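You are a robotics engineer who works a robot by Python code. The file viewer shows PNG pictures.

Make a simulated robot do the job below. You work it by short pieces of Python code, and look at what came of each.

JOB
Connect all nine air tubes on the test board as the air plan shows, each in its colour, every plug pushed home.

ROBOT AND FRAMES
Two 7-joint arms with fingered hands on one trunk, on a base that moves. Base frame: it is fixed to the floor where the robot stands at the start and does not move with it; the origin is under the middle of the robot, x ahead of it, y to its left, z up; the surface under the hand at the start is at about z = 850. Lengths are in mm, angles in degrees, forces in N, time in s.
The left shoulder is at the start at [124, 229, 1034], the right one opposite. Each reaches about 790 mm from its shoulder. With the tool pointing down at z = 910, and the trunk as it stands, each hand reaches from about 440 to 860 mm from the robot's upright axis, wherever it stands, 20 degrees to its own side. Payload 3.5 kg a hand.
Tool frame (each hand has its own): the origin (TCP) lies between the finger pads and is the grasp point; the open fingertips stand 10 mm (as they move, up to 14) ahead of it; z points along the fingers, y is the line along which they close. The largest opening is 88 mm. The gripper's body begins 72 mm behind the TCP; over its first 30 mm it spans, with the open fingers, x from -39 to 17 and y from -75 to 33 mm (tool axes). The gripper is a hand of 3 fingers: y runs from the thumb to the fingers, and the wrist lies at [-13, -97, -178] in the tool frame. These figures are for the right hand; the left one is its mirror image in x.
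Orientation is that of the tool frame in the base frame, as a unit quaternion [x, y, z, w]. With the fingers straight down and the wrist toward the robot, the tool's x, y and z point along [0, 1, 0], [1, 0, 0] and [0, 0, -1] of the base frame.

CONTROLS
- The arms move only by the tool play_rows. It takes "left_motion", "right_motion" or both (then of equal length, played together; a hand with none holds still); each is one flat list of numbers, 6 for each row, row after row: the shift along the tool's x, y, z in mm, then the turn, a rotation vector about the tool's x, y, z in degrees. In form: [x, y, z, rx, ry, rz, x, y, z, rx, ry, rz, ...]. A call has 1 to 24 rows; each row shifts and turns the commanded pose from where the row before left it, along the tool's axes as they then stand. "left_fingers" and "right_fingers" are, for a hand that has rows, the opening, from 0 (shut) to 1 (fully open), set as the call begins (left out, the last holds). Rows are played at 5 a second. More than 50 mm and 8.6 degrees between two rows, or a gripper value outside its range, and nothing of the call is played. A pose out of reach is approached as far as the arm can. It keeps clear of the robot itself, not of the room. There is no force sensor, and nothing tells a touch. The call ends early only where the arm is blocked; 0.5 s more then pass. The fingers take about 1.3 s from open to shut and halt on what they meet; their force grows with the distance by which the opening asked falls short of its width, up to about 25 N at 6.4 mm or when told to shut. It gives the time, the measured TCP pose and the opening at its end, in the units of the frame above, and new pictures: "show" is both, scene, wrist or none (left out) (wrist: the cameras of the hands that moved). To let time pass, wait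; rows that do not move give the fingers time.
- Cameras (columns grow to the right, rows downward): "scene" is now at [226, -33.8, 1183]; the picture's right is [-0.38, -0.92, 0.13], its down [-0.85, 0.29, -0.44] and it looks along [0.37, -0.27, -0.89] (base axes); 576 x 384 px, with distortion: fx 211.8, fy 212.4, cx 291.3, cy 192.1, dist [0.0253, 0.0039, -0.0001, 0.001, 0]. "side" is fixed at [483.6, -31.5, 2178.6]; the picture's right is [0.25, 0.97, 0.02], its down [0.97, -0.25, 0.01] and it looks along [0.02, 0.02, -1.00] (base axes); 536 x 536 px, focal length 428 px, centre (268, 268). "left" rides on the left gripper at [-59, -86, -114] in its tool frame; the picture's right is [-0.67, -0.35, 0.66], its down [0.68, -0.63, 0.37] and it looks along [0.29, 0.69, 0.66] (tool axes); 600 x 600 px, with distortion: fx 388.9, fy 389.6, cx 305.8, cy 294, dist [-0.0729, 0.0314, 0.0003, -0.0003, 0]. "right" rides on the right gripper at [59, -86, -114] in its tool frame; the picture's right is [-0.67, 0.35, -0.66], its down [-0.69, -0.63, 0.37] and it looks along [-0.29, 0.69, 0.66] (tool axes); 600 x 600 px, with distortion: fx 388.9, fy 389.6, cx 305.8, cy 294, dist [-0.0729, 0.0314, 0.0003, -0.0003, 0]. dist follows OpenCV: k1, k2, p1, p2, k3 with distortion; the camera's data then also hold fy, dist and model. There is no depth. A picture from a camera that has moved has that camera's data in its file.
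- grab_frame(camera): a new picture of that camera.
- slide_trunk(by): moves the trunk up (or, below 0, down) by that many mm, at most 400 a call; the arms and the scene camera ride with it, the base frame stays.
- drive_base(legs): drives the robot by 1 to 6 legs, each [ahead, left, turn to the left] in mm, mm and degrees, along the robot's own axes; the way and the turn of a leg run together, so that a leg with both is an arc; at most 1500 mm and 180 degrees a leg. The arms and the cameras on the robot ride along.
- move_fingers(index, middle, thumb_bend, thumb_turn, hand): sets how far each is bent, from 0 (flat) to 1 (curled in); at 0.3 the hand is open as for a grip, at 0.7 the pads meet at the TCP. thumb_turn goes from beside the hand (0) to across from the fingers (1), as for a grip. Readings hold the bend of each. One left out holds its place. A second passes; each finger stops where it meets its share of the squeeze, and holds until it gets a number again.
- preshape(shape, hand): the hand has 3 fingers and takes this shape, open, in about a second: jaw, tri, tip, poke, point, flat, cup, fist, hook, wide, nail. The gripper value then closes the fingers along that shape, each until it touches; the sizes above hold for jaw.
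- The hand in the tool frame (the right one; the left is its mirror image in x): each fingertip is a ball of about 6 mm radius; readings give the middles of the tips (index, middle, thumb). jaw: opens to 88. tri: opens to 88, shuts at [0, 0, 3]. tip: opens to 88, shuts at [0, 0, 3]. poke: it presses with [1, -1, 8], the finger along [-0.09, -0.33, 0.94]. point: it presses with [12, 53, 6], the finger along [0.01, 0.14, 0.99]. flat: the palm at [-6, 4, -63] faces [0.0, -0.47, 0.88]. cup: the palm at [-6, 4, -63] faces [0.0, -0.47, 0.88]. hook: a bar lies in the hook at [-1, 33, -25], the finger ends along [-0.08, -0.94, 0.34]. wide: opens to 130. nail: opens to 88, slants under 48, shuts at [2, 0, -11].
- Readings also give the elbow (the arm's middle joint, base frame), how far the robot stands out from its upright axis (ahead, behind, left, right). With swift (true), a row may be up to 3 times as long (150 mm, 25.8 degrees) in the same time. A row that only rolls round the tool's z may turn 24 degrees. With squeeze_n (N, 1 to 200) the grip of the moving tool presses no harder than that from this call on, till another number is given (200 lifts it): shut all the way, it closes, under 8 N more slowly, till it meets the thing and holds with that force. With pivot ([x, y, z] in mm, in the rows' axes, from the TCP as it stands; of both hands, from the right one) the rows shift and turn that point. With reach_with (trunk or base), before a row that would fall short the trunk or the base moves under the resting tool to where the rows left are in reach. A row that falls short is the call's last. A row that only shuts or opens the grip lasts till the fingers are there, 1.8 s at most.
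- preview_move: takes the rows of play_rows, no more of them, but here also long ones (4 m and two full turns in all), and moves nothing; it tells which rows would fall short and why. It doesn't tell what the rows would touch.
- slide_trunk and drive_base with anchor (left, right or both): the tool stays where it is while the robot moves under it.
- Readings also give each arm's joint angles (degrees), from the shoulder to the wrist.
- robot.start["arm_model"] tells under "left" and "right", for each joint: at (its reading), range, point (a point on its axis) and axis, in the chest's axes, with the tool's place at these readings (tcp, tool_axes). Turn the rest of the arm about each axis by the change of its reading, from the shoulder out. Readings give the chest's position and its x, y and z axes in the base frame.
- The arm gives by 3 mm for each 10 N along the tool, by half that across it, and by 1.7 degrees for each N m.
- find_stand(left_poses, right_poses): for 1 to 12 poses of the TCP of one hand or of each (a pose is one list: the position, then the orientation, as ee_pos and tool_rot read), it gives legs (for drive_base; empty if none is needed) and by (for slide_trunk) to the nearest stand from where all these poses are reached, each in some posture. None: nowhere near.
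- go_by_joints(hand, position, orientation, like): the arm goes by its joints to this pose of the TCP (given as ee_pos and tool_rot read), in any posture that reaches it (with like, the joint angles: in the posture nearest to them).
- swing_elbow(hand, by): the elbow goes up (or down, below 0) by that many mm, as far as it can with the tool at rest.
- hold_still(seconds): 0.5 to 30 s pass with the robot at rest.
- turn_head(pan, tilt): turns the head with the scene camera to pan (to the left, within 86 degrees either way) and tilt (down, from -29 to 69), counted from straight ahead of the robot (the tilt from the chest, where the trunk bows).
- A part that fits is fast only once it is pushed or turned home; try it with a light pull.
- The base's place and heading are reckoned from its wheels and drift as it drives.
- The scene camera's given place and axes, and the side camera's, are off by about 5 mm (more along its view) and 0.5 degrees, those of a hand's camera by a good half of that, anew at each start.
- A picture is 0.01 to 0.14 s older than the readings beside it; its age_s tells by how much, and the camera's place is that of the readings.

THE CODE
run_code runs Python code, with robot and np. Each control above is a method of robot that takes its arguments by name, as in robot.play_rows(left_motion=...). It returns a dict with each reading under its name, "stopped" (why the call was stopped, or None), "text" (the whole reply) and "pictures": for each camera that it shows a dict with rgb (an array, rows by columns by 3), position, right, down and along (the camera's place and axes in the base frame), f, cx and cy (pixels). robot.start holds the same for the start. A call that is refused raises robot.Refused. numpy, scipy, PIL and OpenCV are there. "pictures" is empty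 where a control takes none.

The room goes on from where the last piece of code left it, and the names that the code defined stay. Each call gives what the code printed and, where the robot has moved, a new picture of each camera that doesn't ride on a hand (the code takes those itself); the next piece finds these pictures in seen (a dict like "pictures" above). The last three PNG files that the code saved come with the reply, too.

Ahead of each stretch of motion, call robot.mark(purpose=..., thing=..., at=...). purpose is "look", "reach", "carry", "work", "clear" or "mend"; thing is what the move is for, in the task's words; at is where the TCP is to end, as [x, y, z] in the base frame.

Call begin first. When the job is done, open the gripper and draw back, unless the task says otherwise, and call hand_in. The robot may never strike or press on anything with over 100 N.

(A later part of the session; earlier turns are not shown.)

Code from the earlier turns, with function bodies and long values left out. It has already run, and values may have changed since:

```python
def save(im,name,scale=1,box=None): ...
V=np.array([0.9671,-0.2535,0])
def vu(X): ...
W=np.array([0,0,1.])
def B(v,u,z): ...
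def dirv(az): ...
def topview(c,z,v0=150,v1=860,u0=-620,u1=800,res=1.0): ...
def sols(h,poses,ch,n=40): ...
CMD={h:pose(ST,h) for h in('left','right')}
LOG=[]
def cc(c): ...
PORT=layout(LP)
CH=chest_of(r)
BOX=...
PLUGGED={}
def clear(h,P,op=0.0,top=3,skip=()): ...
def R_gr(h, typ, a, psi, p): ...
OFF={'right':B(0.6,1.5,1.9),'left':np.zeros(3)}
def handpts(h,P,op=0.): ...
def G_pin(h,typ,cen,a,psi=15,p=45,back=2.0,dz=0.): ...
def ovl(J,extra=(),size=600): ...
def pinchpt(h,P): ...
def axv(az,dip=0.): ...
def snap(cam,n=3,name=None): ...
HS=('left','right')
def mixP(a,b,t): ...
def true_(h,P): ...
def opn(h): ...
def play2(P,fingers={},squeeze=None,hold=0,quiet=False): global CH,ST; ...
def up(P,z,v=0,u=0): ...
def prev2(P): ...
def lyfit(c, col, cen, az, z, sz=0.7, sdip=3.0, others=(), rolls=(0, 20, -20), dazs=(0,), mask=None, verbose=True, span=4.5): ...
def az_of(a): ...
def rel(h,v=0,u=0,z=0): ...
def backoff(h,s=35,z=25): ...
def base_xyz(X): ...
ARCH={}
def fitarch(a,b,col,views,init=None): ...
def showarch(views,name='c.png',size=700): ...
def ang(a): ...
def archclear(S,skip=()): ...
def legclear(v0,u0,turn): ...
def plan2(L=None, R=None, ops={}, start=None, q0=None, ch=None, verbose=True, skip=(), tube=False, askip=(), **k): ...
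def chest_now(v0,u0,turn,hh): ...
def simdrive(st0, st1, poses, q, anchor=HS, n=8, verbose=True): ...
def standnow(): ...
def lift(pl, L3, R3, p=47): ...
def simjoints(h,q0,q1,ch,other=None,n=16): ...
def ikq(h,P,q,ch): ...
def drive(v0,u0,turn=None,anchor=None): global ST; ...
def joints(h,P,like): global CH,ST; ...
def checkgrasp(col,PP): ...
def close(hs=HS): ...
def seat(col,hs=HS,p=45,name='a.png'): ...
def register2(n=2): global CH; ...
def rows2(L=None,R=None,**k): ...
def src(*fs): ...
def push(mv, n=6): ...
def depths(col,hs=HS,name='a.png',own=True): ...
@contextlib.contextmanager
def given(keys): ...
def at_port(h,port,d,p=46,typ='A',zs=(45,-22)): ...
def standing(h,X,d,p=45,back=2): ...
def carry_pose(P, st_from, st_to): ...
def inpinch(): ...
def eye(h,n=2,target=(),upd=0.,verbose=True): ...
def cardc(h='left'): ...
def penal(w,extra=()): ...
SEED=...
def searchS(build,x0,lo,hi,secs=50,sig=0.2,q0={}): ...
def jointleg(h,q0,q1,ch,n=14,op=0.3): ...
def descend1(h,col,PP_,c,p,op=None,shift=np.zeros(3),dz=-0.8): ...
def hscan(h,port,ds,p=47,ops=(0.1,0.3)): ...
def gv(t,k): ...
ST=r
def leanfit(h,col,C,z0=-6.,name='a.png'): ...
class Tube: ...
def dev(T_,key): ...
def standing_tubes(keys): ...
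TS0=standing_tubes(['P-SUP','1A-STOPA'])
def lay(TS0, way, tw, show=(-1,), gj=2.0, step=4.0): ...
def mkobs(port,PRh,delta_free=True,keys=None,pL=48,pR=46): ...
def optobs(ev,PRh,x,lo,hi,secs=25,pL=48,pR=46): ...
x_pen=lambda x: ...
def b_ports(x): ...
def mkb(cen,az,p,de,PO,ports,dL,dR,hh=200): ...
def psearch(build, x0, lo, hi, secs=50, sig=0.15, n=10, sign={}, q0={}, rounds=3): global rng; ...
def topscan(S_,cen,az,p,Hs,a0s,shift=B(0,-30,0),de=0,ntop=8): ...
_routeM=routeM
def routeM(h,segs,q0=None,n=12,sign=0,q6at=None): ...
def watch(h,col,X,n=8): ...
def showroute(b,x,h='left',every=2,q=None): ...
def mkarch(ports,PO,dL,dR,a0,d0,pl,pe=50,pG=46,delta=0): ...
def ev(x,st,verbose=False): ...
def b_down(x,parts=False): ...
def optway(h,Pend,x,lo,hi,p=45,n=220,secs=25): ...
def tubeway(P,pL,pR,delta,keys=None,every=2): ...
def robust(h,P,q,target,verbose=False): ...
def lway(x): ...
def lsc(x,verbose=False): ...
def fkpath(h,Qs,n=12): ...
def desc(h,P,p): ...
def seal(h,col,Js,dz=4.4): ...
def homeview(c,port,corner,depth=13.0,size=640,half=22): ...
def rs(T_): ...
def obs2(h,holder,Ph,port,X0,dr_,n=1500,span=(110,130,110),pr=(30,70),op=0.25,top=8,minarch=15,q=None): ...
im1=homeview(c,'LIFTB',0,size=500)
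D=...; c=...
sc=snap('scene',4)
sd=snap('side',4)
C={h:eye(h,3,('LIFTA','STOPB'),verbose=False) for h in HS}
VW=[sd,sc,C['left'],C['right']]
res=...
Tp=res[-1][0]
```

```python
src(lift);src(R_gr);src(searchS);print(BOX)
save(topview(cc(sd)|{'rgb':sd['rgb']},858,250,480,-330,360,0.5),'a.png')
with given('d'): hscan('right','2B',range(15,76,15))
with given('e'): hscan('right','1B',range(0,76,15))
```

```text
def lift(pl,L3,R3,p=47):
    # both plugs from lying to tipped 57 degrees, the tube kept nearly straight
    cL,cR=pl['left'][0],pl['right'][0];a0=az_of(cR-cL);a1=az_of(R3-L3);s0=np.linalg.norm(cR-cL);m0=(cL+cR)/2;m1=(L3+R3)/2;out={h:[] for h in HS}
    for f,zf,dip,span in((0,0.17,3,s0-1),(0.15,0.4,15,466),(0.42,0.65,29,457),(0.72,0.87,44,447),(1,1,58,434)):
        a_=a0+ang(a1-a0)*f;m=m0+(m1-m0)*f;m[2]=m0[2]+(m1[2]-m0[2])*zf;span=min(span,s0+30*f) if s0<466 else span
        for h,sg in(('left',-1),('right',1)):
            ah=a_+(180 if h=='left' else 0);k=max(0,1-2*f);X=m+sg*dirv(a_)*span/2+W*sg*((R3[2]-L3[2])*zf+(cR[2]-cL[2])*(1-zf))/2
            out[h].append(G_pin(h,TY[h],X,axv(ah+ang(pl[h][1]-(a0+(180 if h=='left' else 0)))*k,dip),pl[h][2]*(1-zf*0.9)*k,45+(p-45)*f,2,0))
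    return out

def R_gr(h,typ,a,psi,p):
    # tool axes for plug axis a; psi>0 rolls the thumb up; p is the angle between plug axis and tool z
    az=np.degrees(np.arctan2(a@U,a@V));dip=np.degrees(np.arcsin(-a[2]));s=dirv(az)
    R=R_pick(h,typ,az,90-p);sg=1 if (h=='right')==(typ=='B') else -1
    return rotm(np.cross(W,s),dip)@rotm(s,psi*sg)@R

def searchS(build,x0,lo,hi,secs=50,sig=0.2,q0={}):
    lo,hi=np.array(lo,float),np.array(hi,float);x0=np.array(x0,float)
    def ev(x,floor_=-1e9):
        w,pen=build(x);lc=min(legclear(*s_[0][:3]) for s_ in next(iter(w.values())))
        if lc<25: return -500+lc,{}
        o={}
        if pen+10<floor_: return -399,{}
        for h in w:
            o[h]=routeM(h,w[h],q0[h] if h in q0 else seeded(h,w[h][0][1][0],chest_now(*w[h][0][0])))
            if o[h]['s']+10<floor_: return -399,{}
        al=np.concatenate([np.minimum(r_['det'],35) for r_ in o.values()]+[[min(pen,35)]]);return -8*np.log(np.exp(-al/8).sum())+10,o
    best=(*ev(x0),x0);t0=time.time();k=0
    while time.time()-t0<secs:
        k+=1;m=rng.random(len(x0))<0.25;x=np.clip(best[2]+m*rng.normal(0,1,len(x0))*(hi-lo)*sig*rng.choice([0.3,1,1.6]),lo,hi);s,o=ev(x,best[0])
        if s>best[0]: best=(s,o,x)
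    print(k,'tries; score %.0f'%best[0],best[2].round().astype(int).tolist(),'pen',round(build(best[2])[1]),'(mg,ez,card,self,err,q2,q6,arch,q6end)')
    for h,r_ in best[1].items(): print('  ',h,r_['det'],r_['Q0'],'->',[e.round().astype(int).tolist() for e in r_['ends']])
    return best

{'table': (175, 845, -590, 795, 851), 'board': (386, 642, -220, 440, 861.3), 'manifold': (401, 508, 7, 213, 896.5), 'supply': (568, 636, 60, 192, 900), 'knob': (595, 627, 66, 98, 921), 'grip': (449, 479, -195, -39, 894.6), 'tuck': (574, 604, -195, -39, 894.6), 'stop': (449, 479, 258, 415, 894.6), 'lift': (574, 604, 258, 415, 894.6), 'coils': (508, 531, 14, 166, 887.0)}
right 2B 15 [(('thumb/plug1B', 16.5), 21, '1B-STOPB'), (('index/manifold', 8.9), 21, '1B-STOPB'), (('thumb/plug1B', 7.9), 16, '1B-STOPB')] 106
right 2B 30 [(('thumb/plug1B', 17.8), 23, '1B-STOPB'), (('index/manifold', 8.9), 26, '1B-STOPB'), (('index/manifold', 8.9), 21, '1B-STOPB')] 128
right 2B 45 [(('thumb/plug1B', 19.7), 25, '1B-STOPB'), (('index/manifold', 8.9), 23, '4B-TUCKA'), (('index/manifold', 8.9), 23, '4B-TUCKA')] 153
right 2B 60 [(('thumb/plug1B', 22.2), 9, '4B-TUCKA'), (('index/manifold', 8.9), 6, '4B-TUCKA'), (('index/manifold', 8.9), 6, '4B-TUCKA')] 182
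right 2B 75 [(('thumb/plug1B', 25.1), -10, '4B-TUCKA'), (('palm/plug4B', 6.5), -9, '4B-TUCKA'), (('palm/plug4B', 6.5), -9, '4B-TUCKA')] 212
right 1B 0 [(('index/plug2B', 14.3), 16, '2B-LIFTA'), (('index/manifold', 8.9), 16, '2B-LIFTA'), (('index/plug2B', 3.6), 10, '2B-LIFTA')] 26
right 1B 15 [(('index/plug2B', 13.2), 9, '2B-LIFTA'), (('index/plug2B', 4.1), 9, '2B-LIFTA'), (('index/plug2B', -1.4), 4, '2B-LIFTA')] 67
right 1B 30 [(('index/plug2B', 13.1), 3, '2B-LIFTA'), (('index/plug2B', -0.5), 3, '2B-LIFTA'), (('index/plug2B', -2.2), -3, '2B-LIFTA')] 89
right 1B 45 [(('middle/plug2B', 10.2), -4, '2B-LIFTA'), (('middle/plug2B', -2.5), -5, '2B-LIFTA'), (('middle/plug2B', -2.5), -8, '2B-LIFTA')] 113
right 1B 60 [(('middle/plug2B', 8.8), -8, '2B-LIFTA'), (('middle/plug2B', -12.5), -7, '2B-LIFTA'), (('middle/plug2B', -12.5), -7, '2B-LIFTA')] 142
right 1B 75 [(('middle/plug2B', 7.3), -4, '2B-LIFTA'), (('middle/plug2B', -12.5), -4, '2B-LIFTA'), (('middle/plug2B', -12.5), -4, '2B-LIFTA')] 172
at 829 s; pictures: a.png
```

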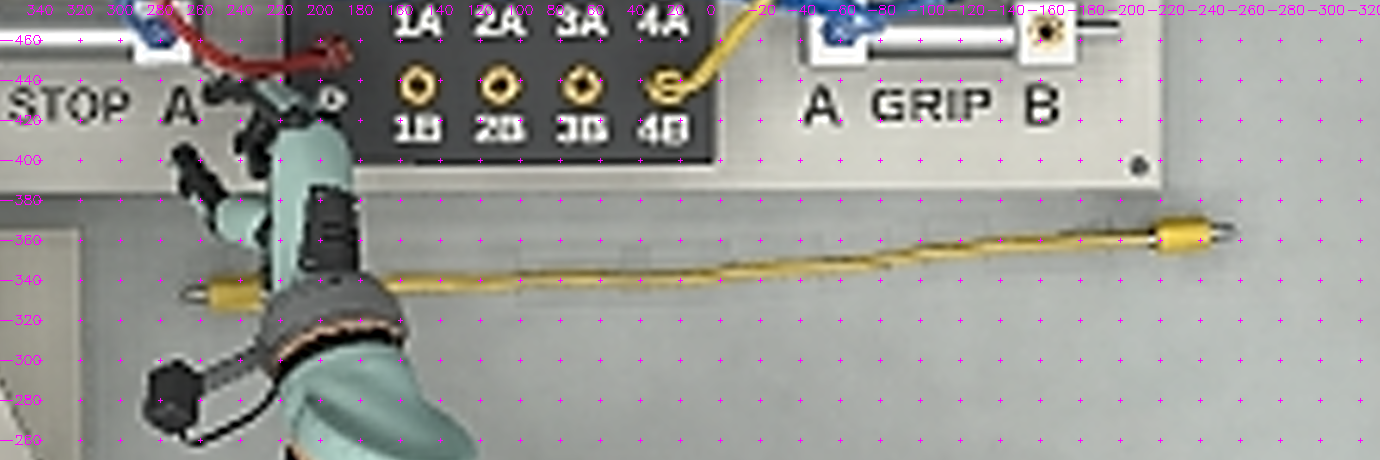

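```python
cL,cR=B(332,243,858.5),B(363,-232,858.5)
def twolift(cL,azL,cR,azR,p,M,a1,pe=None,span=205,dv=0):
    # both plugs from lying to an upright arch whose middle is M and whose chord (right to left) points to a1
    pe=p if pe is None else pe;a0=az_of(cL-cR);m0=(cL+cR)/2;s0=np.linalg.norm(cL-cR);w={h:[] for h in HS}
    for f,zf,dip,sp in((0,0.1,3,s0-1),(0.05,0.3,15,466),(0.15,0.5,30,452),(0.35,0.72,48,418),(0.6,0.9,66,350),(0.82,0.98,80,275),(1,1,89.99,span)):
        a_=a0+ang(a1-a0)*f;m=m0+(M-m0)*f;m[2]=m0[2]+(M[2]-m0[2])*zf;m=m+V*dv*np.sin(np.pi*zf);k=max(0,1-5*f)
        for h,sg,az in(('left',1,azL),('right',-1,azR)):
            ah=a_+(0 if sg>0 else 180);w[h].append(G_pin(h,'A',m+sg*dirv(a_)*sp/2,axv(ah+ang(az-(a0+(0 if sg>0 else 180)))*k,dip),9*k*(1-zf),p+(pe-p)*f,2,0))
    return w
def b_two(x,parts=False):
    v0,u0,t,hh,p,mv,mu,mz,a1,dv=x;S_=(v0,u0,t,hh);G={'left':G_pin('left','A',cL,axv(92),9,p),'right':G_pin('right','A',cR,axv(-88),9,p)};w=twolift(cL,92,cR,-88,p,B(mv,mu,mz),a1,dv=dv)
    if parts: return dict(S=S_,G=G,w=w)
    return {h:[(S_,[up(G[h],40),G[h]]+w[h])] for h in HS},min(penal(w),min(archclear(handpts(h,G[h],0.3))[0] for h in HS)+15)
USESEED=False
for S_ in((-100,10,0,200),(-200,10,0,200),(-200,10,0,100),(-300,10,0,100)):
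    ch=chest_now(*S_);G=b_two([*S_,45,340,10,1150,90,0],True)['G'];print(S_,[(h,[(s[0].round().astype(int).tolist(),round(s[1])) for s in sols(h,[G[h]],ch,30)[0][:2]]) for h in HS])
print({h:(clear(h,G[h],0.25,2),archclear(handpts(h,G[h],0.25))) for h in HS})
for t in LOG[84:200:4]: print(gv(t,'time_s'),gv(t,'robot x, y, heading'),gv(t,'trunk travel left (down, up)'),np.round(gv(t,'left_joint angles')).astype(int).tolist(),np.round(gv(t,'right_joint angles')).astype(int).tolist(),round(gv(t,'left_ee_pos')[2]))
```

```text
(-100, 10, 0, 200) [('left', [([59, 39, -84, 102, 72, -133, 112], 31), ([16, 5, -25, 100, 101, 119, 143], 28)]), ('right', [([69, 42, -96, 99, 68, -114, 104], 45), ([65, 42, -91, 99, 66, -117, 101], 45)])]
(-200, 10, 0, 200) [('left', [([62, 32, -79, 77, 60, -112, 87], 52), ([62, 31, -78, 77, 60, -112, 86], 52)]), ('right', [([70, 33, -91, 72, 61, -96, 80], 56), ([65, 33, -82, 72, 57, -100, 77], 56)])]
(-200, 10, 0, 100) [('left', [([89, 47, -90, 101, 88, -125, 105], 39), ([106, 43, -113, 101, 91, -105, 105], 34)]), ('right', [([73, 46, -69, 97, 74, -127, 87], 37), ([116, 39, -129, 97, -142, 83, -132], 18)])]
(-300, 10, 0, 100) [('left', [([79, 35, -69, 72, 67, -117, 75], 47), ([78, 34, -68, 72, 67, -117, 75], 47)]), ('right', [([88, 37, -85, 66, 71, -97, 67], 60), ([79, 35, -67, 65, 60, -105, 62], 58)])]
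{'left': ([('index/table', -1.6), ('thumb/table', 4.9)], (73.64122931210795, 'P-SUP')), 'right': ([('index/board', -4.3), ('index/table', -1.6)], (120.13246147673036, '3A-GRIPA'))}
248.6 [-75.6, -243.3, -0.3] None [106, 78, -71, 135, 82, -70, 14] [94, 56, -76, 136, 91, -123, 92] 1118
257.5 [-75.6, -243.3, -0.3] None [107, 39, -105, 87, 114, -115, 110] [69, 31, -45, 45, 106, -38, -81] 909
270.1 [-75.6, -243.3, -0.3] None [88, 75, -95, 106, 83, -13, 72] [62, 30, -28, 56, 127, -78, 22] 924
273.7 [-75.7, -243.4, -0.3] None [87, 74, -95, 105, 83, -12, 71] [62, 30, -28, 56, 127, -78, 22] 916
277.0 [-75.7, -243.3, -0.3] None [86, 74, -95, 105, 83, -11, 70] [61, 29, -28, 54, 127, -78, 21] 912
288.2 [-118.9, -267.8, 23.2] None [93, 64, -81, 103, 123, -34, 42] [45, 64, -22, 84, 87, -60, -52] 1011
298.6 [-118.8, -267.8, 23.2] None [103, 3, -75, 81, -60, 73, 135] [79, 92, -62, 99, 96, -46, -40] 861
321.8 [-118.9, -267.8, 23.1] None [127, 9, -76, 65, -67, 101, 106] [53, 106, -50, 99, 71, -23, -11] 943
329.7 [-89.5, -163.5, -2.9] None [114, 11, -80, 72, -63, 90, 136] [82, 64, -48, 73, 87, -60, -38] 873
337.9 [-96.3, -183.4, 15.3] None [113, 60, -65, 131, -115, 52, 147] [88, 65, -38, 52, 149, -96, 29] 983
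343.8 [-96.3, -183.3, 15.2] None [94, 56, -62, 110, -82, 39, 92] [77, 48, -15, 56, 148, -113, 35] 927
351.3 [-96.3, -183.3, 15.2] None [104, 56, -70, 112, -96, 43, 100] [77, 48, -15, 56, 148, -113, 35] 929
357.9 [-96.3, -183.3, 15.2] None [95, 57, -64, 111, -85, 37, 94] [77, 48, -15, 56, 148, -113, 35] 924
362.1 [-96.3, -183.3, 15.2] None [93, 56, -64, 111, -86, 36, 93] [78, 48, -15, 56, 148, -113, 35] 911
367.5 [-96.3, -183.3, 15.2] None [102, 52, -68, 101, -81, 54, 88] [78, 47, -15, 55, 148, -114, 35] 914
370.6 [-96.4, -183.3, 15.2] None [102, 52, -68, 101, -80, 54, 88] [78, 48, -15, 55, 148, -114, 35] 908
375.8 [-96.3, -183.3, 15.2] None [110, 54, -71, 117, -95, 45, 120] [77, 49, -16, 61, 144, -112, 35] 940
380.4 [-96.3, -183.3, 15.2] None [110, 54, -71, 117, -95, 45, 120] [76, 48, -16, 62, 141, -111, 33] 941
385.0 [-96.3, -183.3, 15.2] None [110, 54, -71, 117, -95, 45, 120] [64, 85, -2, 75, 159, -110, 53] 941
397.5 [-170.1, -51.9, -17.9] None [79, 35, -118, 113, 85, -119, 136] [64, 43, -100, 113, 73, -127, 120] 899
406.9 [-113.6, -54.3, -21.3] None [67, 75, -99, 100, 18, 9, 116] [57, 56, -76, 99, 55, -19, 89] 986
416.9 [-114.0, -54.2, -21.3] None [69, 50, -106, 57, 8, 38, 111] [54, 20, -67, 67, 35, -25, 93] 927
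421.9 [-114.0, -54.2, -21.3] None [67, 48, -106, 54, 8, 39, 110] [53, 18, -67, 64, 34, -23, 92] 914
432.5 [-114.0, -54.2, -21.3] None [136, 28, -103, 103, -132, 82, -34] [61, 79, -64, 86, 68, -90, 51] 1222
439.7 [-74.9, -117.4, 5.9] None [136, 28, -103, 103, -132, 82, -34] [57, 49, -68, 38, 48, -60, 40] 1220
487.9 [-74.9, -117.4, 5.9] None [120, 1, -93, 62, -152, 102, -44] [129, 40, -61, 56, 56, -106, -7] 1179
521.9 [-74.9, -117.4, 5.9] None [121, 2, -95, 64, -150, 102, -41] [137, 18, -73, 18, 51, -103, -8] 1178
528.4 [-74.9, -117.4, 5.9] None [121, 2, -97, 64, -148, 99, -40] [137, 17, -72, 17, 50, -102, -8] 1171
555.3 [60.4, 376.2, -47.9] None [76, 82, -110, 88, -145, -37, -49] [38, 8, -47, 91, 12, -68, 127] 977
at 829 s; pictures: none, as the robot has not moved
```

```python
SEED2={'left':[[62,32,-79,77,60,-112,87],[79,35,-118,113,85,-119,136]],'right':[[70,33,-91,72,61,-96,80],[64,43,-100,113,73,-127,120]]}
def b_d(x,parts=False):
    v0,u0,t,p,mv,mu,mz,a1,dv,ub,tb,dL,dR,lv,lu,lz,ld=x;hh=200;S_=(v0,u0,t,hh);SB=(-46,ub,tb,hh);G={'left':G_pin('left','A',cL,axv(92),9,p),'right':G_pin('right','A',cR,axv(-88),4,p)};w=twolift(cL,92,cR,-88,p,B(mv,mu,mz),a1,dv=dv)
    f={'left':[standing('left',B(lv,lu,lz),ld,p),standing('left',PORT['STOPB']+W*75,dL,p)]+at_port('left','STOPB',dL,p),'right':[standing('right',PORT['1B']+B(-30,-10,180),dR,p)]+at_port('right','1B',dR,p)}
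    if parts: return dict(S=S_,SB=SB,G=G,w=w,f=f)
    return {h:[(S_,[up(G[h],40),G[h]]+w[h]),(SB,f[h])] for h in HS},min(penal(w),archclear(handpts('left',f['left'][0],0.1))[0],35-0.2*max(0,-194-dL-dR+180-55))
USESEED=True;SEED={'left':SEED['left']+SEED2['left'],'right':SEED['right']+SEED2['right']}
lo=[-260,-80,-25,42,300,-80,1160,65,-60,340,-42,-142,45,430,280,1040,-130];hi=[-46,120,10,52,470,120,1230,110,10,460,-18,-120,72,520,380,1180,-95]
best=psearch(b_d,[-150,10,-5,48,380,10,1175,90,-20,403,-29,-135,58,460,340,1090,-112],lo,hi,secs=54,sig=0.15)
```

```text
1 tries; score 30 [-162, 22, 1, 51, 351, -57, 1207, 87, -12, 404, -30, -132, 58, 504, 325, 1040, -103] pen 34 (mg,ez,card,self,err,q2,q6,arch)
   left [25, 140, 24, 129, 30, 52, 64, 119, 30] [100, 30, -127, 93, 85, -82, 107] -> [69, 71, -110, 92, 32, 29, 91]
   right [30, 51, 116, 105, 30, 47, 43, 102, 38] [53, 44, -65, 95, 54, -112, 83] -> [41, 27, -48, 83, 45, -35, 84]
at 829 s; pictures: none, as the robot has not moved
```

```python
xd=best[2].copy();FD=b_d(xd,True);S1=FD['S'];S0=standnow();P0={h:true_(h,CMD[h]) for h in HS};q0={h:ST[h+'_joint angles'] for h in HS};c1=chest_now(*S1)
print(S0,S1,[legclear(*(np.array(S0)*(1-t)+np.array(S1)*t)[:3]) for t in np.linspace(0,1,6)])
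preR=up(FD['G']['right'],130);Rn=carry_pose(preR,S1,S0);Rm=standing('right',B(385,200,990),66,40);print(vu(Rn[0]))
Lb=backoff('left',30,20);Lc=standing('left',B(625,450,1020),-125,58)
P,info,q1=plan2([Lb,Lc],[mixP(P0['right'],Rm,0.6),mixP(Rm,Rn,0.35),Rn],ops={'left':0.3,'right':0.29},skip=('plugLIFTB',)) if False else plan2([Lb,Lc,Lc],[mixP(P0['right'],Rm,0.6),mixP(Rm,Rn,0.35),Rn],ops={'left':0.3,'right':0.29},skip=('plugLIFTB',))
for z in(260,300,340):
    preL=up(FD['G']['left'],z);Ln=carry_pose(preL,S1,S0)
    for qs in([100,30,-127,93,85,-82,107],[80,45,-90,100,75,-130,100]):
        qp=ikq('left',preL,qs,c1);print(z,qp.round(),vu(Ln[0]).round(),jointleg('left',q1['left'],qp,CH).round());simjoints('left',q1['left'],qp,CH)
        simdrive(S0,S1,{'left':Ln,'right':Rn},{'left':qp,'right':q1['right']},anchor=())
```

```text
(np.float64(-46.5), np.float64(447.6), np.float64(-32.7705768063305), 198.0) (np.float64(-162.49065393687917), np.float64(22.054368756293066), np.float64(0.9444944218386837), 200) [114, 186, 246, 261, 228, 199]
[251.6 -52.7 988.7]
   left {'err': 0.0, 'mg': 27, 'ez': 1172, 'card': 23, 'self': 249, 'clear': ('middle/lift', 13.3, 1), 'q': [74, 76, -103, 65, 2, 55, 124], 'arch': (17, '2A-LIFTB', 1), 'archend': 92}
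   right {'err': 0.0, 'mg': 36, 'ez': 1107, 'card': 55, 'self': 179, 'clear': ('index/plugP', 38.6, 1), 'q': [82, 55, -89, 106, 76, -109, 95], 'arch': (14, 'P-SUP', 1), 'archend': 138}
   {'gap': (192, 0), 'rows': 13}
260 [ 126.   46. -122.  104.  108.  -91.   91.] [ 486.  354. 1119.] [  1.  51. 158.  52. 126.  50. 143.]
   joints: arch,clear,card,self,gap,ez,wall [-4, 105, 51, 143, 999, 1246, 158] tcp [[626, 452, 1023], [648, 349, 1052], [640, 282, 1068], [601, 259, 1070], [544, 286, 1076], [489, 348, 1112]]
   drive (mg,card,arch,clear,err) {'left': [29, 52, 46, 180, 0], 'right': [40, 225, 103, 113, 0]} leg 114
260 [  93.   51.  -77.  104.  110. -136.  104.] [ 486.  354. 1119.] [ -4.  51. 144.  61. 121.  50. 191.]
   joints: arch,clear,card,self,gap,ez,wall [-2, 105, 51, 191, 999, 1246, 144] tcp [[626, 452, 1023], [672, 364, 1041], [675, 315, 1045], [624, 302, 1039], [547, 320, 1055], [489, 348, 1112]]
   drive (mg,card,arch,clear,err) {'left': [32, 52, 46, 180, 0], 'right': [40, 225, 103, 113, 0]} leg 114
300 [ 131.   47. -121.  103.  113.  -93.   87.] [ 486.  354. 1159.] [ 31.  81. 154.  46. 130.  50. 133.]
   joints: arch,clear,card,self,gap,ez,wall [29, 109, 81, 133, 999, 1246, 154] tcp [[626, 452, 1023], [655, 349, 1064], [650, 282, 1091], [612, 259, 1101], [552, 285, 1112], [490, 348, 1152]]
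   drive (mg,card,arch,clear,err) {'left': [30, 67, 76, 220, 0], 'right': [40, 225, 103, 113, 0]} leg 114
300 [  98.   52.  -76.  103.  115. -139.  103.] [ 486.  354. 1159.] [ 16.  81. 139.  55. 125.  50. 186.]
   joints: arch,clear,card,self,gap,ez,wall [16, 108, 81, 186, 999, 1246, 140] tcp [[626, 452, 1023], [678, 362, 1054], [684, 313, 1068], [631, 299, 1069], [550, 318, 1090], [490, 348, 1152]]
   drive (mg,card,arch,clear,err) {'left': [30, 67, 76, 220, 0], 'right': [40, 225, 103, 113, 0]} leg 114
340 [ 135.   49. -120.  100.  118.  -96.   82.] [ 486.  354. 1199.] [ 65.  81. 149.  40. 134.  50. 123.]
   joints: arch,clear,card,self,gap,ez,wall [63, 111, 81, 123, 999, 1246, 149] tcp [[626, 452, 1023], [662, 349, 1074], [662, 283, 1112], [624, 261, 1131], [560, 286, 1149], [490, 348, 1192]]
   drive (mg,card,arch,clear,err) {'left': [31, 96, 107, 260, 0], 'right': [40, 225, 103, 113, 0]} leg 114
340 [ 102.   53.  -75.  101.  121. -141.  102.] [ 486.  354. 1199.] [ 44.  81. 133.  47. 130.  50. 181.]
   joints: arch,clear,card,self,gap,ez,wall [45, 111, 81, 181, 999, 1246, 134] tcp [[626, 452, 1023], [685, 361, 1066], [694, 313, 1091], [640, 298, 1099], [554, 317, 1125], [490, 348, 1192]]
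   drive (mg,card,arch,clear,err) {'left': [28, 96, 107, 260, 0], 'right': [40, 225, 103, 113, 0]} leg 114
at 829 s; pictures: none, as the robot has not moved
```

```python
preL=up(FD['G']['left'],320);Ln=carry_pose(preL,S1,S0);qp=ikq('left',preL,[120,49,-105,101,116,-110,92],c1);print(qp.round())
w_,_=b_d(xd);r_=_routeM('left',[(S1,[preL]+w_['left'][0][1]),w_['left'][1]],q0=qp);print(r_['det'],[e.round() for e in r_['ends']])
robot.mark(purpose='clear',thing='blue plug in LIFT B',at=base_xyz(Lc[0]))
rows2([rel('left',0,0,0)],None,fingers={'left':0.29},hold=2,quiet=True);print(ST['left_grip_width'])
P,info,q1=plan2([backoff('left',30,20),Lc,Lc],[mixP(P0['right'],Rm,0.6),mixP(Rm,Rn,0.35),Rn],ops={'left':0.3,'right':0.29},skip=('plugLIFTB',),verbose=False)
if prev2(P):
    play2(P,fingers={'right':0.24})
    m=jointleg('left',ST['left_joint angles'],qp,CH);print(m.round())
    if m[[0,1,2,3,6]].min()>25:
        robot.mark(purpose='reach',thing='yellow tube for 1B - STOP B',at=base_xyz(FD['G']['left'][0]))
        OFF['left']=np.array([-0.3,-1,1.]);joints('left',Ln,qp)
        drive(*S1[:3]);print(standnow())
```

```text
[ 121.   52. -104.  102.  114. -110.   90.]
[23, 132, 19, 110, 30, 58, 44, 119, 31] [array([ 82.,  58., -60., 106.,  88., -48., 101.]), array([  70.,   71., -111.,   92.,   34.,   29.,   90.])]
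27.1
every row is in reach
left vu [ 627.5  451.9 1024.5] meas-cmd(vu) [ 2.1 -0.5  1.6] rot [ 0.2 -0.1 -0.1] w 27.1 q [  86   74 -124   65   18   60  114] elbow [ 426.2  701.7 1272.6] t 834.0 stopped: None
right vu [251.1 -51.7 988.6] meas-cmd(vu) [-8.2 -0.2 11.9] rot [-0. -0.  0.] w 20.2 q [  86   55  -95  106   77 -107   97] elbow [  -8.1  -52.3 1255.4] t 834.0 stopped: None
[ 39. 101. 147.  60. 128.  50. 157.]
left vu [ 485.   353.5 1178. ] meas-cmd(vu) [-1.  -1.   0.4] rot [ 0.1 -0.  -0.1] w 27.1 q [ 124   54 -106  105  115 -109   91] elbow [ 389.4  570.7 1420.4] t 837.2 stopped: None
leg [   5. -447.   34.] now (array([-164.4,   26. ]), np.float64(1.0294231936694946)) None | time_s: 840.4
(np.float64(-164.4), np.float64(26.0), np.float64(1.0294231936694946), 199.0)
at 840 s; pictures: scene, side
```

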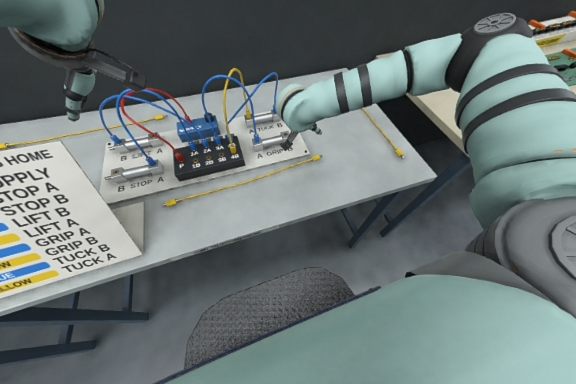

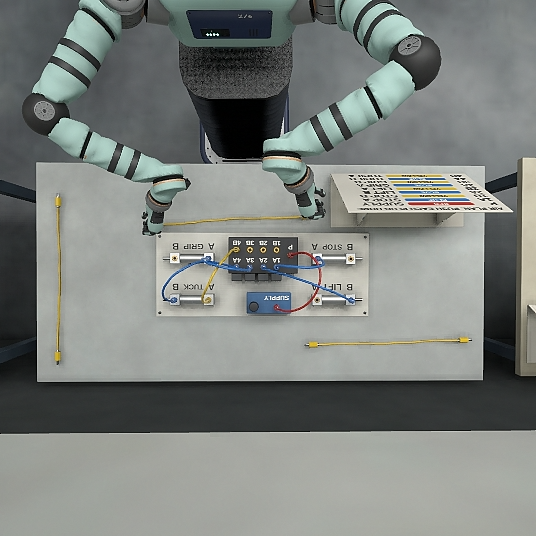

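```python
print(register2());print(standnow());sc=snap('scene',4);sd=snap('side',4);C={h:eye(h,2) for h in HS}
for k_ in('P-SUP','2A-LIFTB','1A-STOPA','3A-GRIPA','4B-TUCKA','4A-TUCKB'): A_=ARCH[k_];fitarch(A_['a'],A_['b'],A_['col'],[sd,sc],A_['X'])
showarch([sd,sc]);save(np.hstack([C[h]['rgb'] for h in HS]),'b.png')
G=FD['G'];P,info,_=plan2([up(G['left'],38)],[up(G['right'],38)],dp=35);prev2(P)
```

```text
drift [1.3 2.1] turn -0.02 4
True
(np.float64(-163.1), np.float64(28.3), np.float64(1.0100275515081), 199.0)
left fix by 1B STOPB LIFTA true-cmd [-0.3 -1.   0.6]
right fix by GRIPB true-cmd [-6.7 -1.3 11.9]
P SUP cost 245 apex [ 522.9  256.9 1066.5]
2A LIFTB cost 35 apex [ 539.8  256.3 1068.8]
1A STOPA cost 81 apex [ 487.1  215.1 1112.7]
3A GRIPA cost 61 apex [ 488.2    6.9 1112.6]
4B TUCKA cost 250 apex [ 512.4  -22.3 1104.9]
4A TUCKB cost 193 apex [ 505.  -116.7 1081.8]
   left {'err': 0.0, 'mg': 38, 'ez': 1217, 'card': 68, 'self': 158, 'clear': ('index/manifold', 34.9, 9), 'q': [85, 38, -104, 95, 80, -103, 105], 'arch': (68, 'P-SUP', 7), 'archend': 71}
   right {'err': 0.0, 'mg': 39, 'ez': 1180, 'card': 393, 'self': 207, 'clear': ('index/board', 29.5, 9), 'q': [72, 49, -91, 98, 63, -103, 95], 'arch': (113, '4A-TUCKB', 1), 'archend': 127}
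   {'gap': (160, 9), 'rows': 9}
every row is in reach
at 840 s; pictures: scene, side, c.png, b.png
```

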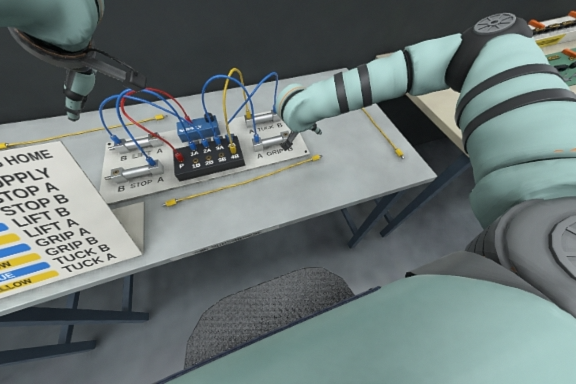

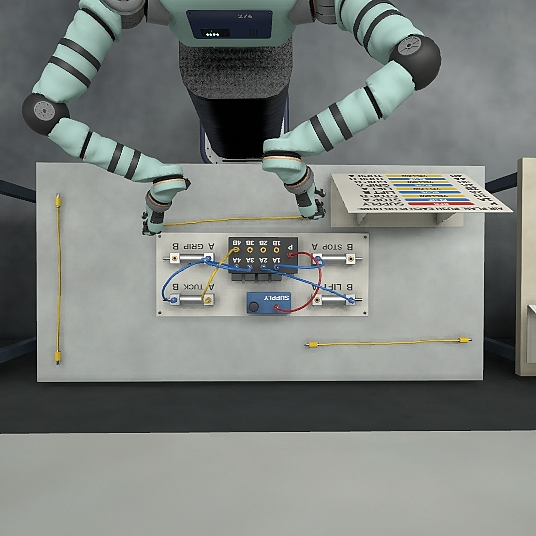

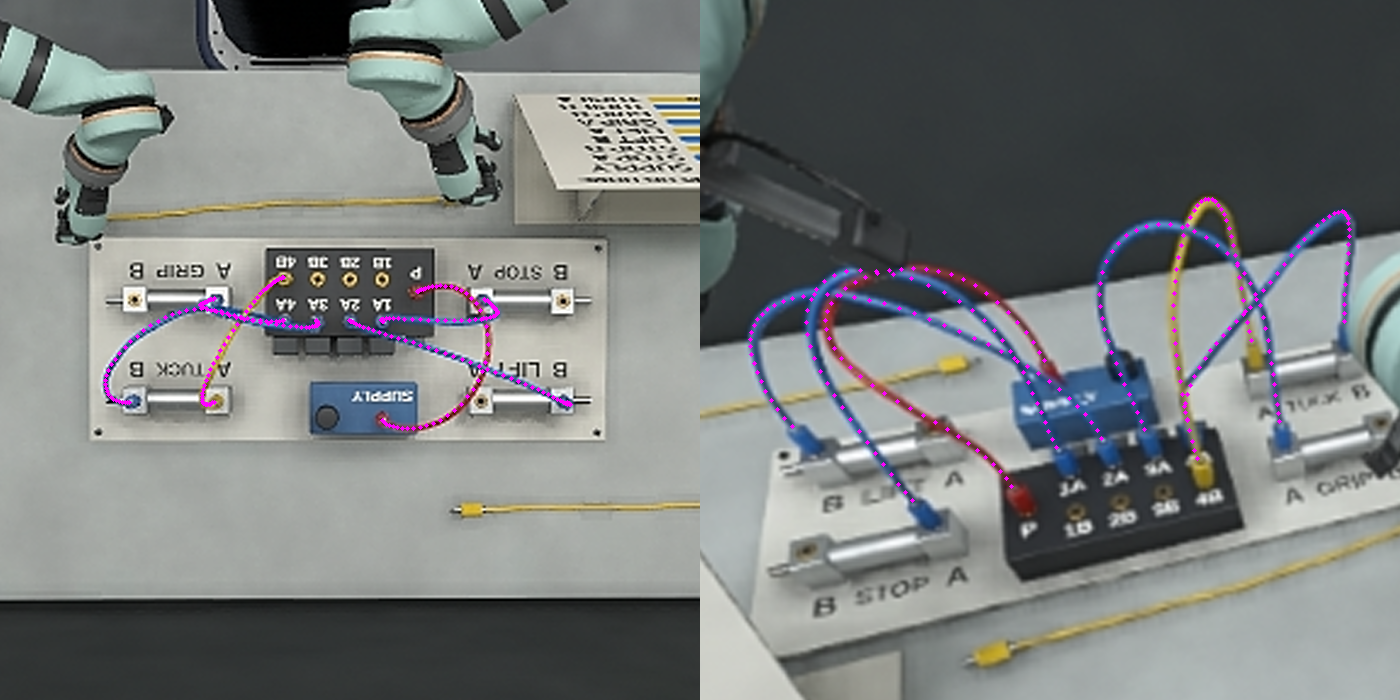

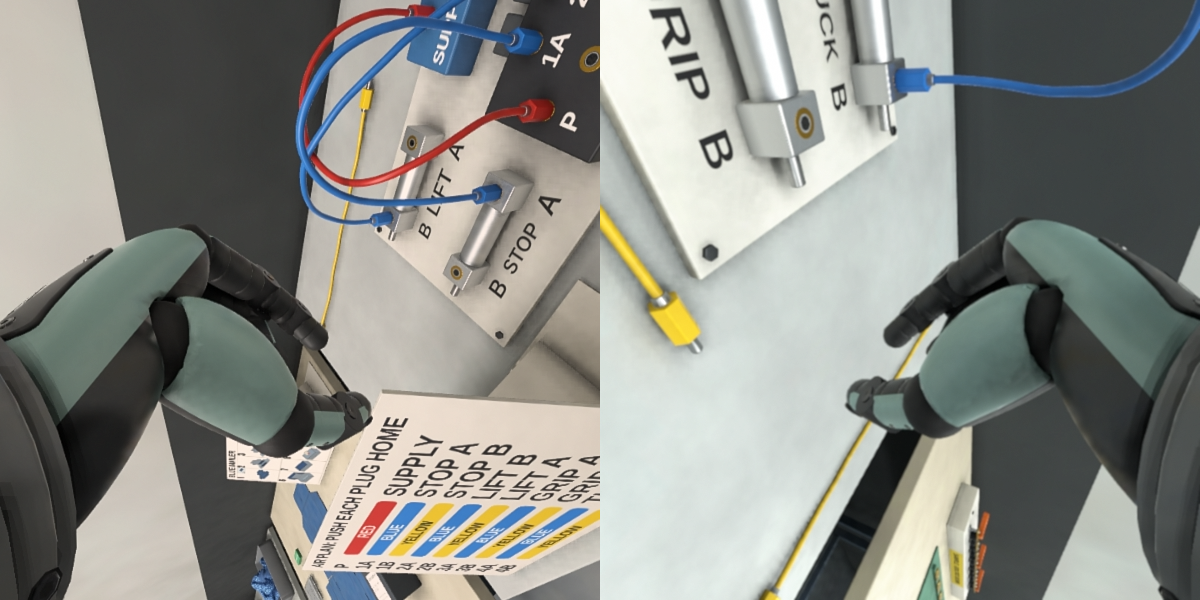

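```python
for h in HS: OFF[h]=C[h]['off'].copy()
P,info,_=plan2([up(G['left'],38)],[up(G['right'],38)],dp=35,verbose=False);play2(P)
C={h:eye(h,3,('GRIPB','STOPB')) for h in HS};PP={h:lyfit(C[h],'y',c_,az,858.4,mask='own') for h,c_,az in(('left',cL,92),('right',cR,-88))}
save(np.hstack([ovl(PP[h]) for h in HS]),'a.png');save(np.hstack([C[h]['rgb'] for h in HS]),'b.png')
```

```text
left vu [332.7 241.5 898.4] meas-cmd(vu) [-0.2  1.   0.4] rot [ 0.1  0.1 -0. ] w 27.1 q [  93   36 -115   96   83  -95  108] elbow [ 183.3  328.7 1253.2] t 843.2 stopped: None
right vu [ 363.  -225.4  896.8] meas-cmd(vu) [-6.9  1.7 10. ] rot [ 0.  -0.2  0.3] w 20.2 q [  76   49  -98   98   65 -101  100] elbow [ 139.7 -354.8 1198.9] t 843.2 stopped: None
left fix by 1B true-cmd [-0.2  1.7  1.2]
right fix by GRIPB true-cmd [-6.8  1.3 12.2]
plug [332.2 241.2 858.8] az 94.1 dip -0.6 corner -3 support [0.91, 0.91, 0.89] med 0.14
plug [ 360.8 -229.9  858.7] az -86.9 dip -1.2 corner 3 support [0.88, 0.87, 0.88] med 0.24
at 843 s; pictures: scene, side, a.png, b.png
```

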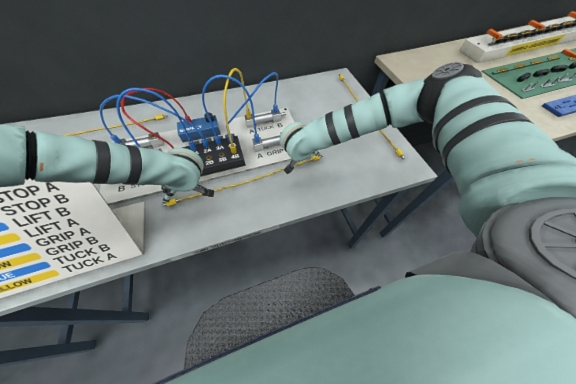

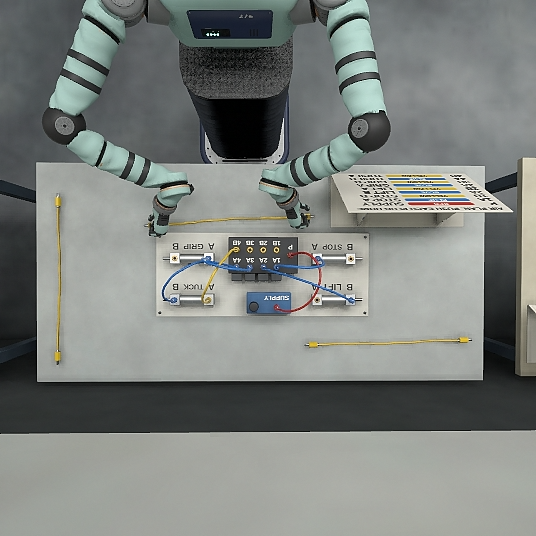

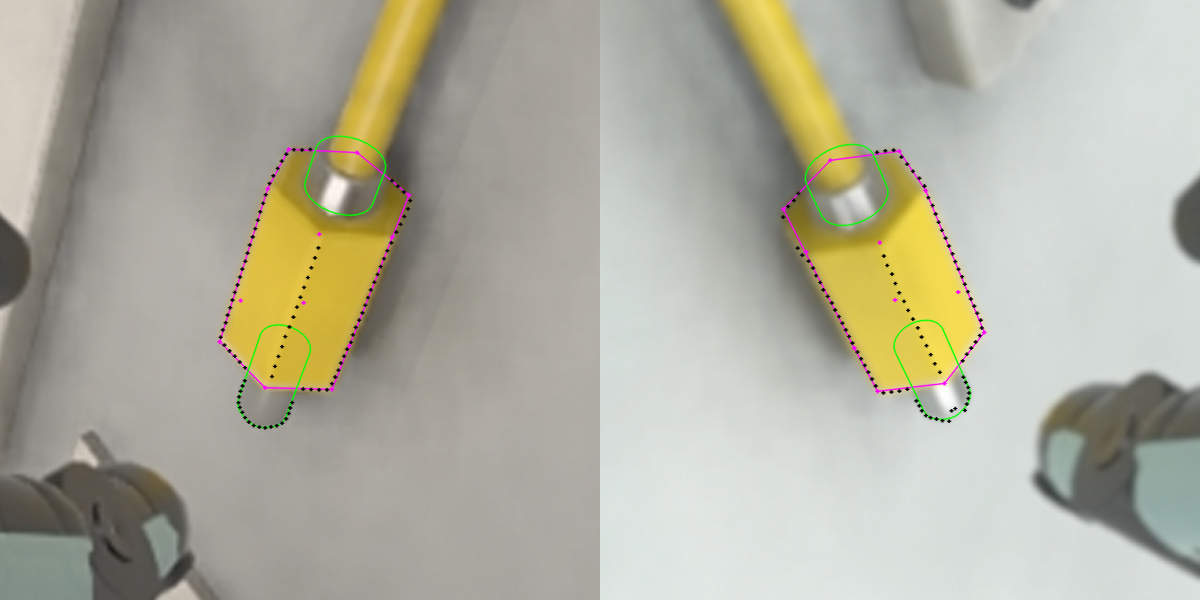

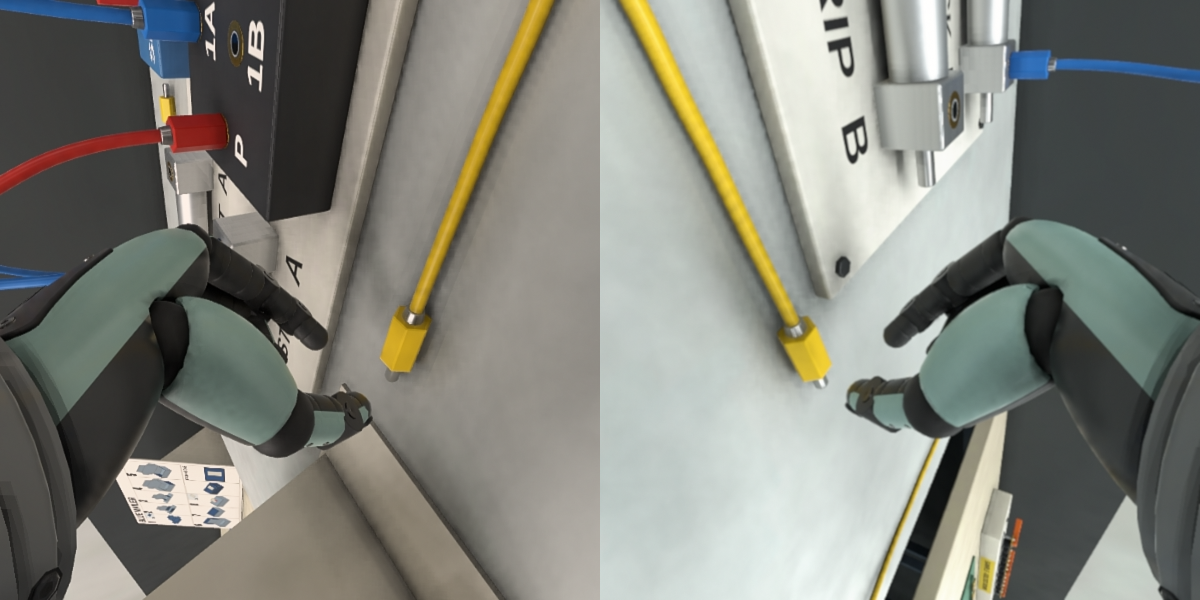

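```python
Gs={'left':descend1('left','y',PP['left'],C['left'],51),'right':descend1('right','y',PP['right'],C['right'],51,0.24,shift=B(-0.8,0,0))}
P,info,_=plan2(*[[up(Gs[h],13),Gs[h]] for h in HS],dp=18)
if prev2(P) and info['right']['clear'][1]>-3.5:
    play2(P);out=checkgrasp('y',PP)
```

```text
left psi 9 [('index/table', -2.5), ('thumb/table', 4.3), ('index/board', 19.6), ('middle/table', 24.6)]
right psi 9 [('index/table', -2.2), ('index/board', -1.1), ('thumb/table', 4.2), ('middle/board', 20.5)]
   left {'err': 0.0, 'mg': 35, 'ez': 1191, 'card': 91, 'self': 193, 'clear': ('index/table', -2.8, 4), 'q': [82, 33, -106, 88, 78, -101, 107], 'arch': (71, 'P-SUP', 1), 'archend': 72}
   right {'err': 0.0, 'mg': 48, 'ez': 1164, 'card': 395, 'self': 210, 'clear': ('index/table', -2.2, 4), 'q': [70, 46, -93, 91, 63, -97, 90], 'arch': (124, '3A-GRIPA', 3), 'archend': 125}
   {'gap': (153, 3), 'rows': 4}
every row is in reach
left vu [333.7 236.8 860.4] meas-cmd(vu) [0.4 0.6 1.5] rot [-0.3  0.4 -0.3] w 27.2 q [  88   31 -116   89   81  -94  109] elbow [ 187.6  313.5 1220.6] t 844.5 stopped: None
right vu [ 359.2 -227.7  861.1] meas-cmd(vu) [-8.   0.1 13.2] rot [-0.4  0.2  0.6] w 20.1 q [ 74  46 -99  92  64 -95  94] elbow [ 142.1 -343.3 1182.8] t 844.5 stopped: None
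left plug-pinch (along,left,up) [ 1.4  0.7 -1.3] sup 0.87 tip z [857.8 864. ] true-cmd [-1.   0.8  3.9]
right plug-pinch (along,left,up) [-0.3 -0.6 -1. ] sup 0.87 tip z [858.7 863.9] true-cmd [-7.2  1.2 15. ]
at 844 s; pictures: scene, side, a.png
```

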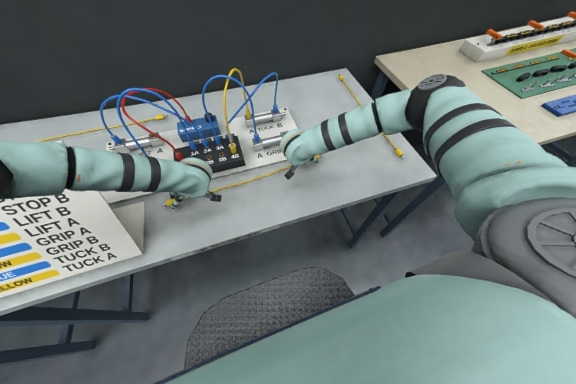

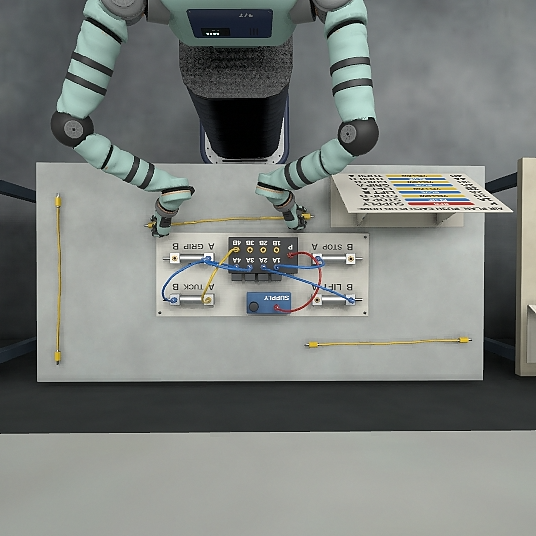

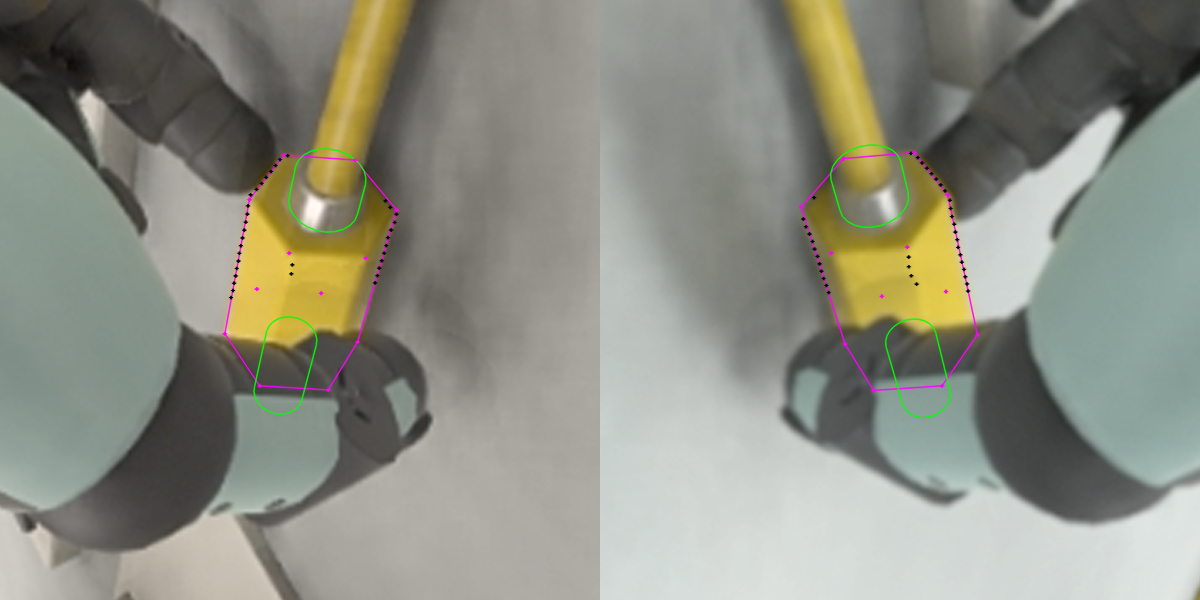

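```python
PT={'left':'STOPB','right':'1B'}
if close():
    robot.mark(purpose='carry',thing='yellow tube for 1B - STOP B',at=base_xyz(FD['w']['right'][-1][0]))
    cL,cR=PP['left']['cw'],PP['right']['cw'];w=twolift(cL,az_of(PP['left']['a']),cR,az_of(PP['right']['a']),51,B(*xd[4:7]),xd[7],dv=xd[8])
    P,info,q1=plan2(w['left'],w['right'],dr=6,dp=35)
    print([round(np.linalg.norm(pinchpt('left',a)-pinchpt('right',b))) for a,b in zip(P['left'],P['right'])],[round(a[0][2]) for a in P['left']])
    play2({h:P[h][:3] for h in HS});Is=seat('y',HS,51);inpinch();print(ST['left_fingertips'],ST['right_fingertips'])
```

```text
left tips [[-0.4, 12.6, 3.5], [-0.5, -8.6, 1.5]] apart 21.3 w 12.1
right tips [[0.0, 10.9, 3.3], [0.3, -10.4, 1.9]] apart 21.3 w 8.1
   left {'err': 0.0, 'mg': 27, 'ez': 1223, 'card': 75, 'self': 185, 'clear': ('index/table', 15.5, 1), 'q': [85, 59, -63, 107, 87, -47, 103], 'arch': (74, 'P-SUP', 1), 'archend': 149}
   right {'err': 0.0, 'mg': 28, 'ez': 1188, 'card': 398, 'self': 213, 'clear': ('index/board', 15.5, 1), 'q': [72, 90, -58, 114, 112, -38, 74], 'arch': (126, '3A-GRIPA', 1), 'archend': 189}
   {'gap': (153, 0), 'rows': 17}
[468, 468, 466, 464, 460, 455, 449, 440, 429, 417, 400, 379, 356, 329, 298, 265, 225, 205] [860, 877, 911, 945, 975, 1003, 1029, 1055, 1080, 1105, 1127, 1148, 1167, 1183, 1195, 1204, 1209, 1211]
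left vu [327.8 236.3 910.3] meas-cmd(vu) [-0.8  0.9  0.1] rot [ 0.1  0.3 -0.4] w 12.2 q [  94   39 -113  100   82  -94  112] elbow [ 182.4  339.2 1262.6] t 847.2 stopped: None
right vu [ 355.2 -226.   910. ] meas-cmd(vu) [-7.3  0.9 10.8] rot [-0.3 -0.3  0.2] w 10.1 q [ 78  54 -96 102  68 -95  94] elbow [ 130.  -373.7 1215.8] t 847.2 stopped: None
left pads off their flats (deg) [ -9. -12.] along [ 2.  -0.5] pitch 51 sup 0.81
right pads off their flats (deg) [-24. -27.] along [-4.6  4.3] pitch 53 sup 0.77
left centre-pinch in tool [-1.2 -0.  -0.9] along -1.5 yaw 3.5
right centre-pinch in tool [ 3.5  0.3 -0.4] along -3.0 yaw -2.8
[[-1.3, 13.4, 3.4], [6.9, -2.1, -50.0], [-1.3, -10.5, 1.8]] [[10.0, 10.3, 3.6], [-7.2, -2.4, -49.6], [-1.7, -8.0, 1.5]]
at 848 s; pictures: scene, side, a.png
```

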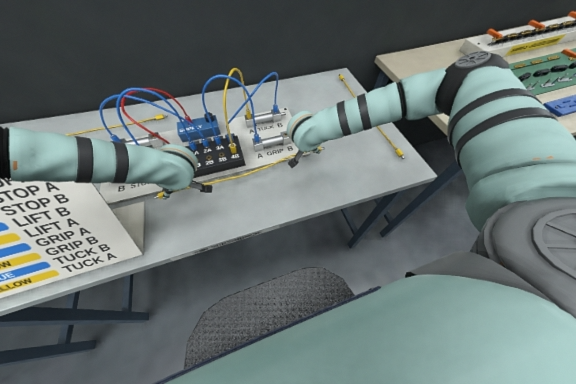

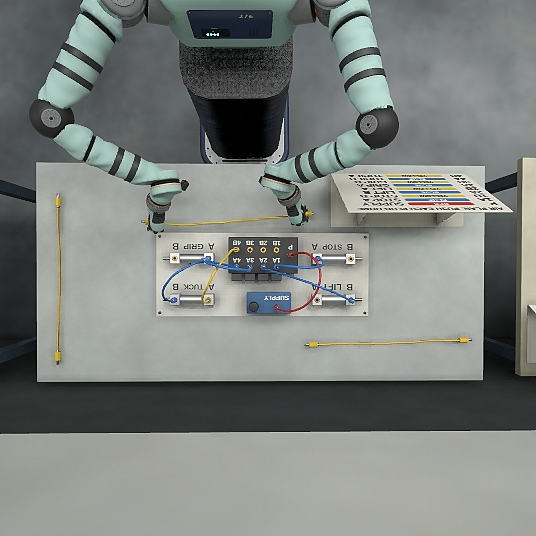

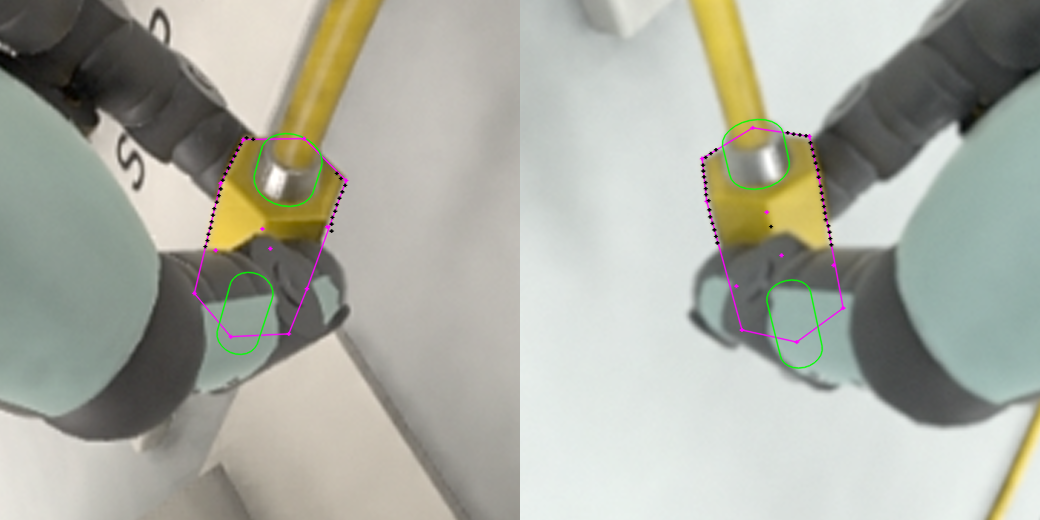

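```python
import time
P_lift={h:P[h][2:] for h in HS}
Is=seat('y');inpinch()
for h in HS: print(h,ST[h+'_fingertips'],opn(h))
print(np.linalg.norm(pinchpt('left',true_('left',CMD['left']))-pinchpt('right',true_('right',CMD['right']))))
cl=snap('left',1);cr=snap('right',1)
save(np.hstack([cl['rgb'],cr['rgb']]),'b.png')
```

```text
left pads off their flats (deg) [ -5. -11.] along [1.7 0.6] pitch 53 sup 0.82
right pads off their flats (deg) [-22. -27.] along [-4.7  4.1] pitch 52 sup 0.77
left centre-pinch in tool [-1.4 -0.2 -1.4] along -2.0 yaw 0.4
right centre-pinch in tool [ 3.5  0.3 -0.2] along -2.9 yaw -2.8
left [[-1.3, 13.4, 3.4], [6.9, -2.1, -50.0], [-1.3, -10.5, 1.8]] 0.13863636363636364
right [[10.0, 10.3, 3.6], [-7.2, -2.4, -49.6], [-1.7, -8.0, 1.5]] 0.11477272727272726
465.9325300086067
at 848 s; pictures: a.png, b.png
```

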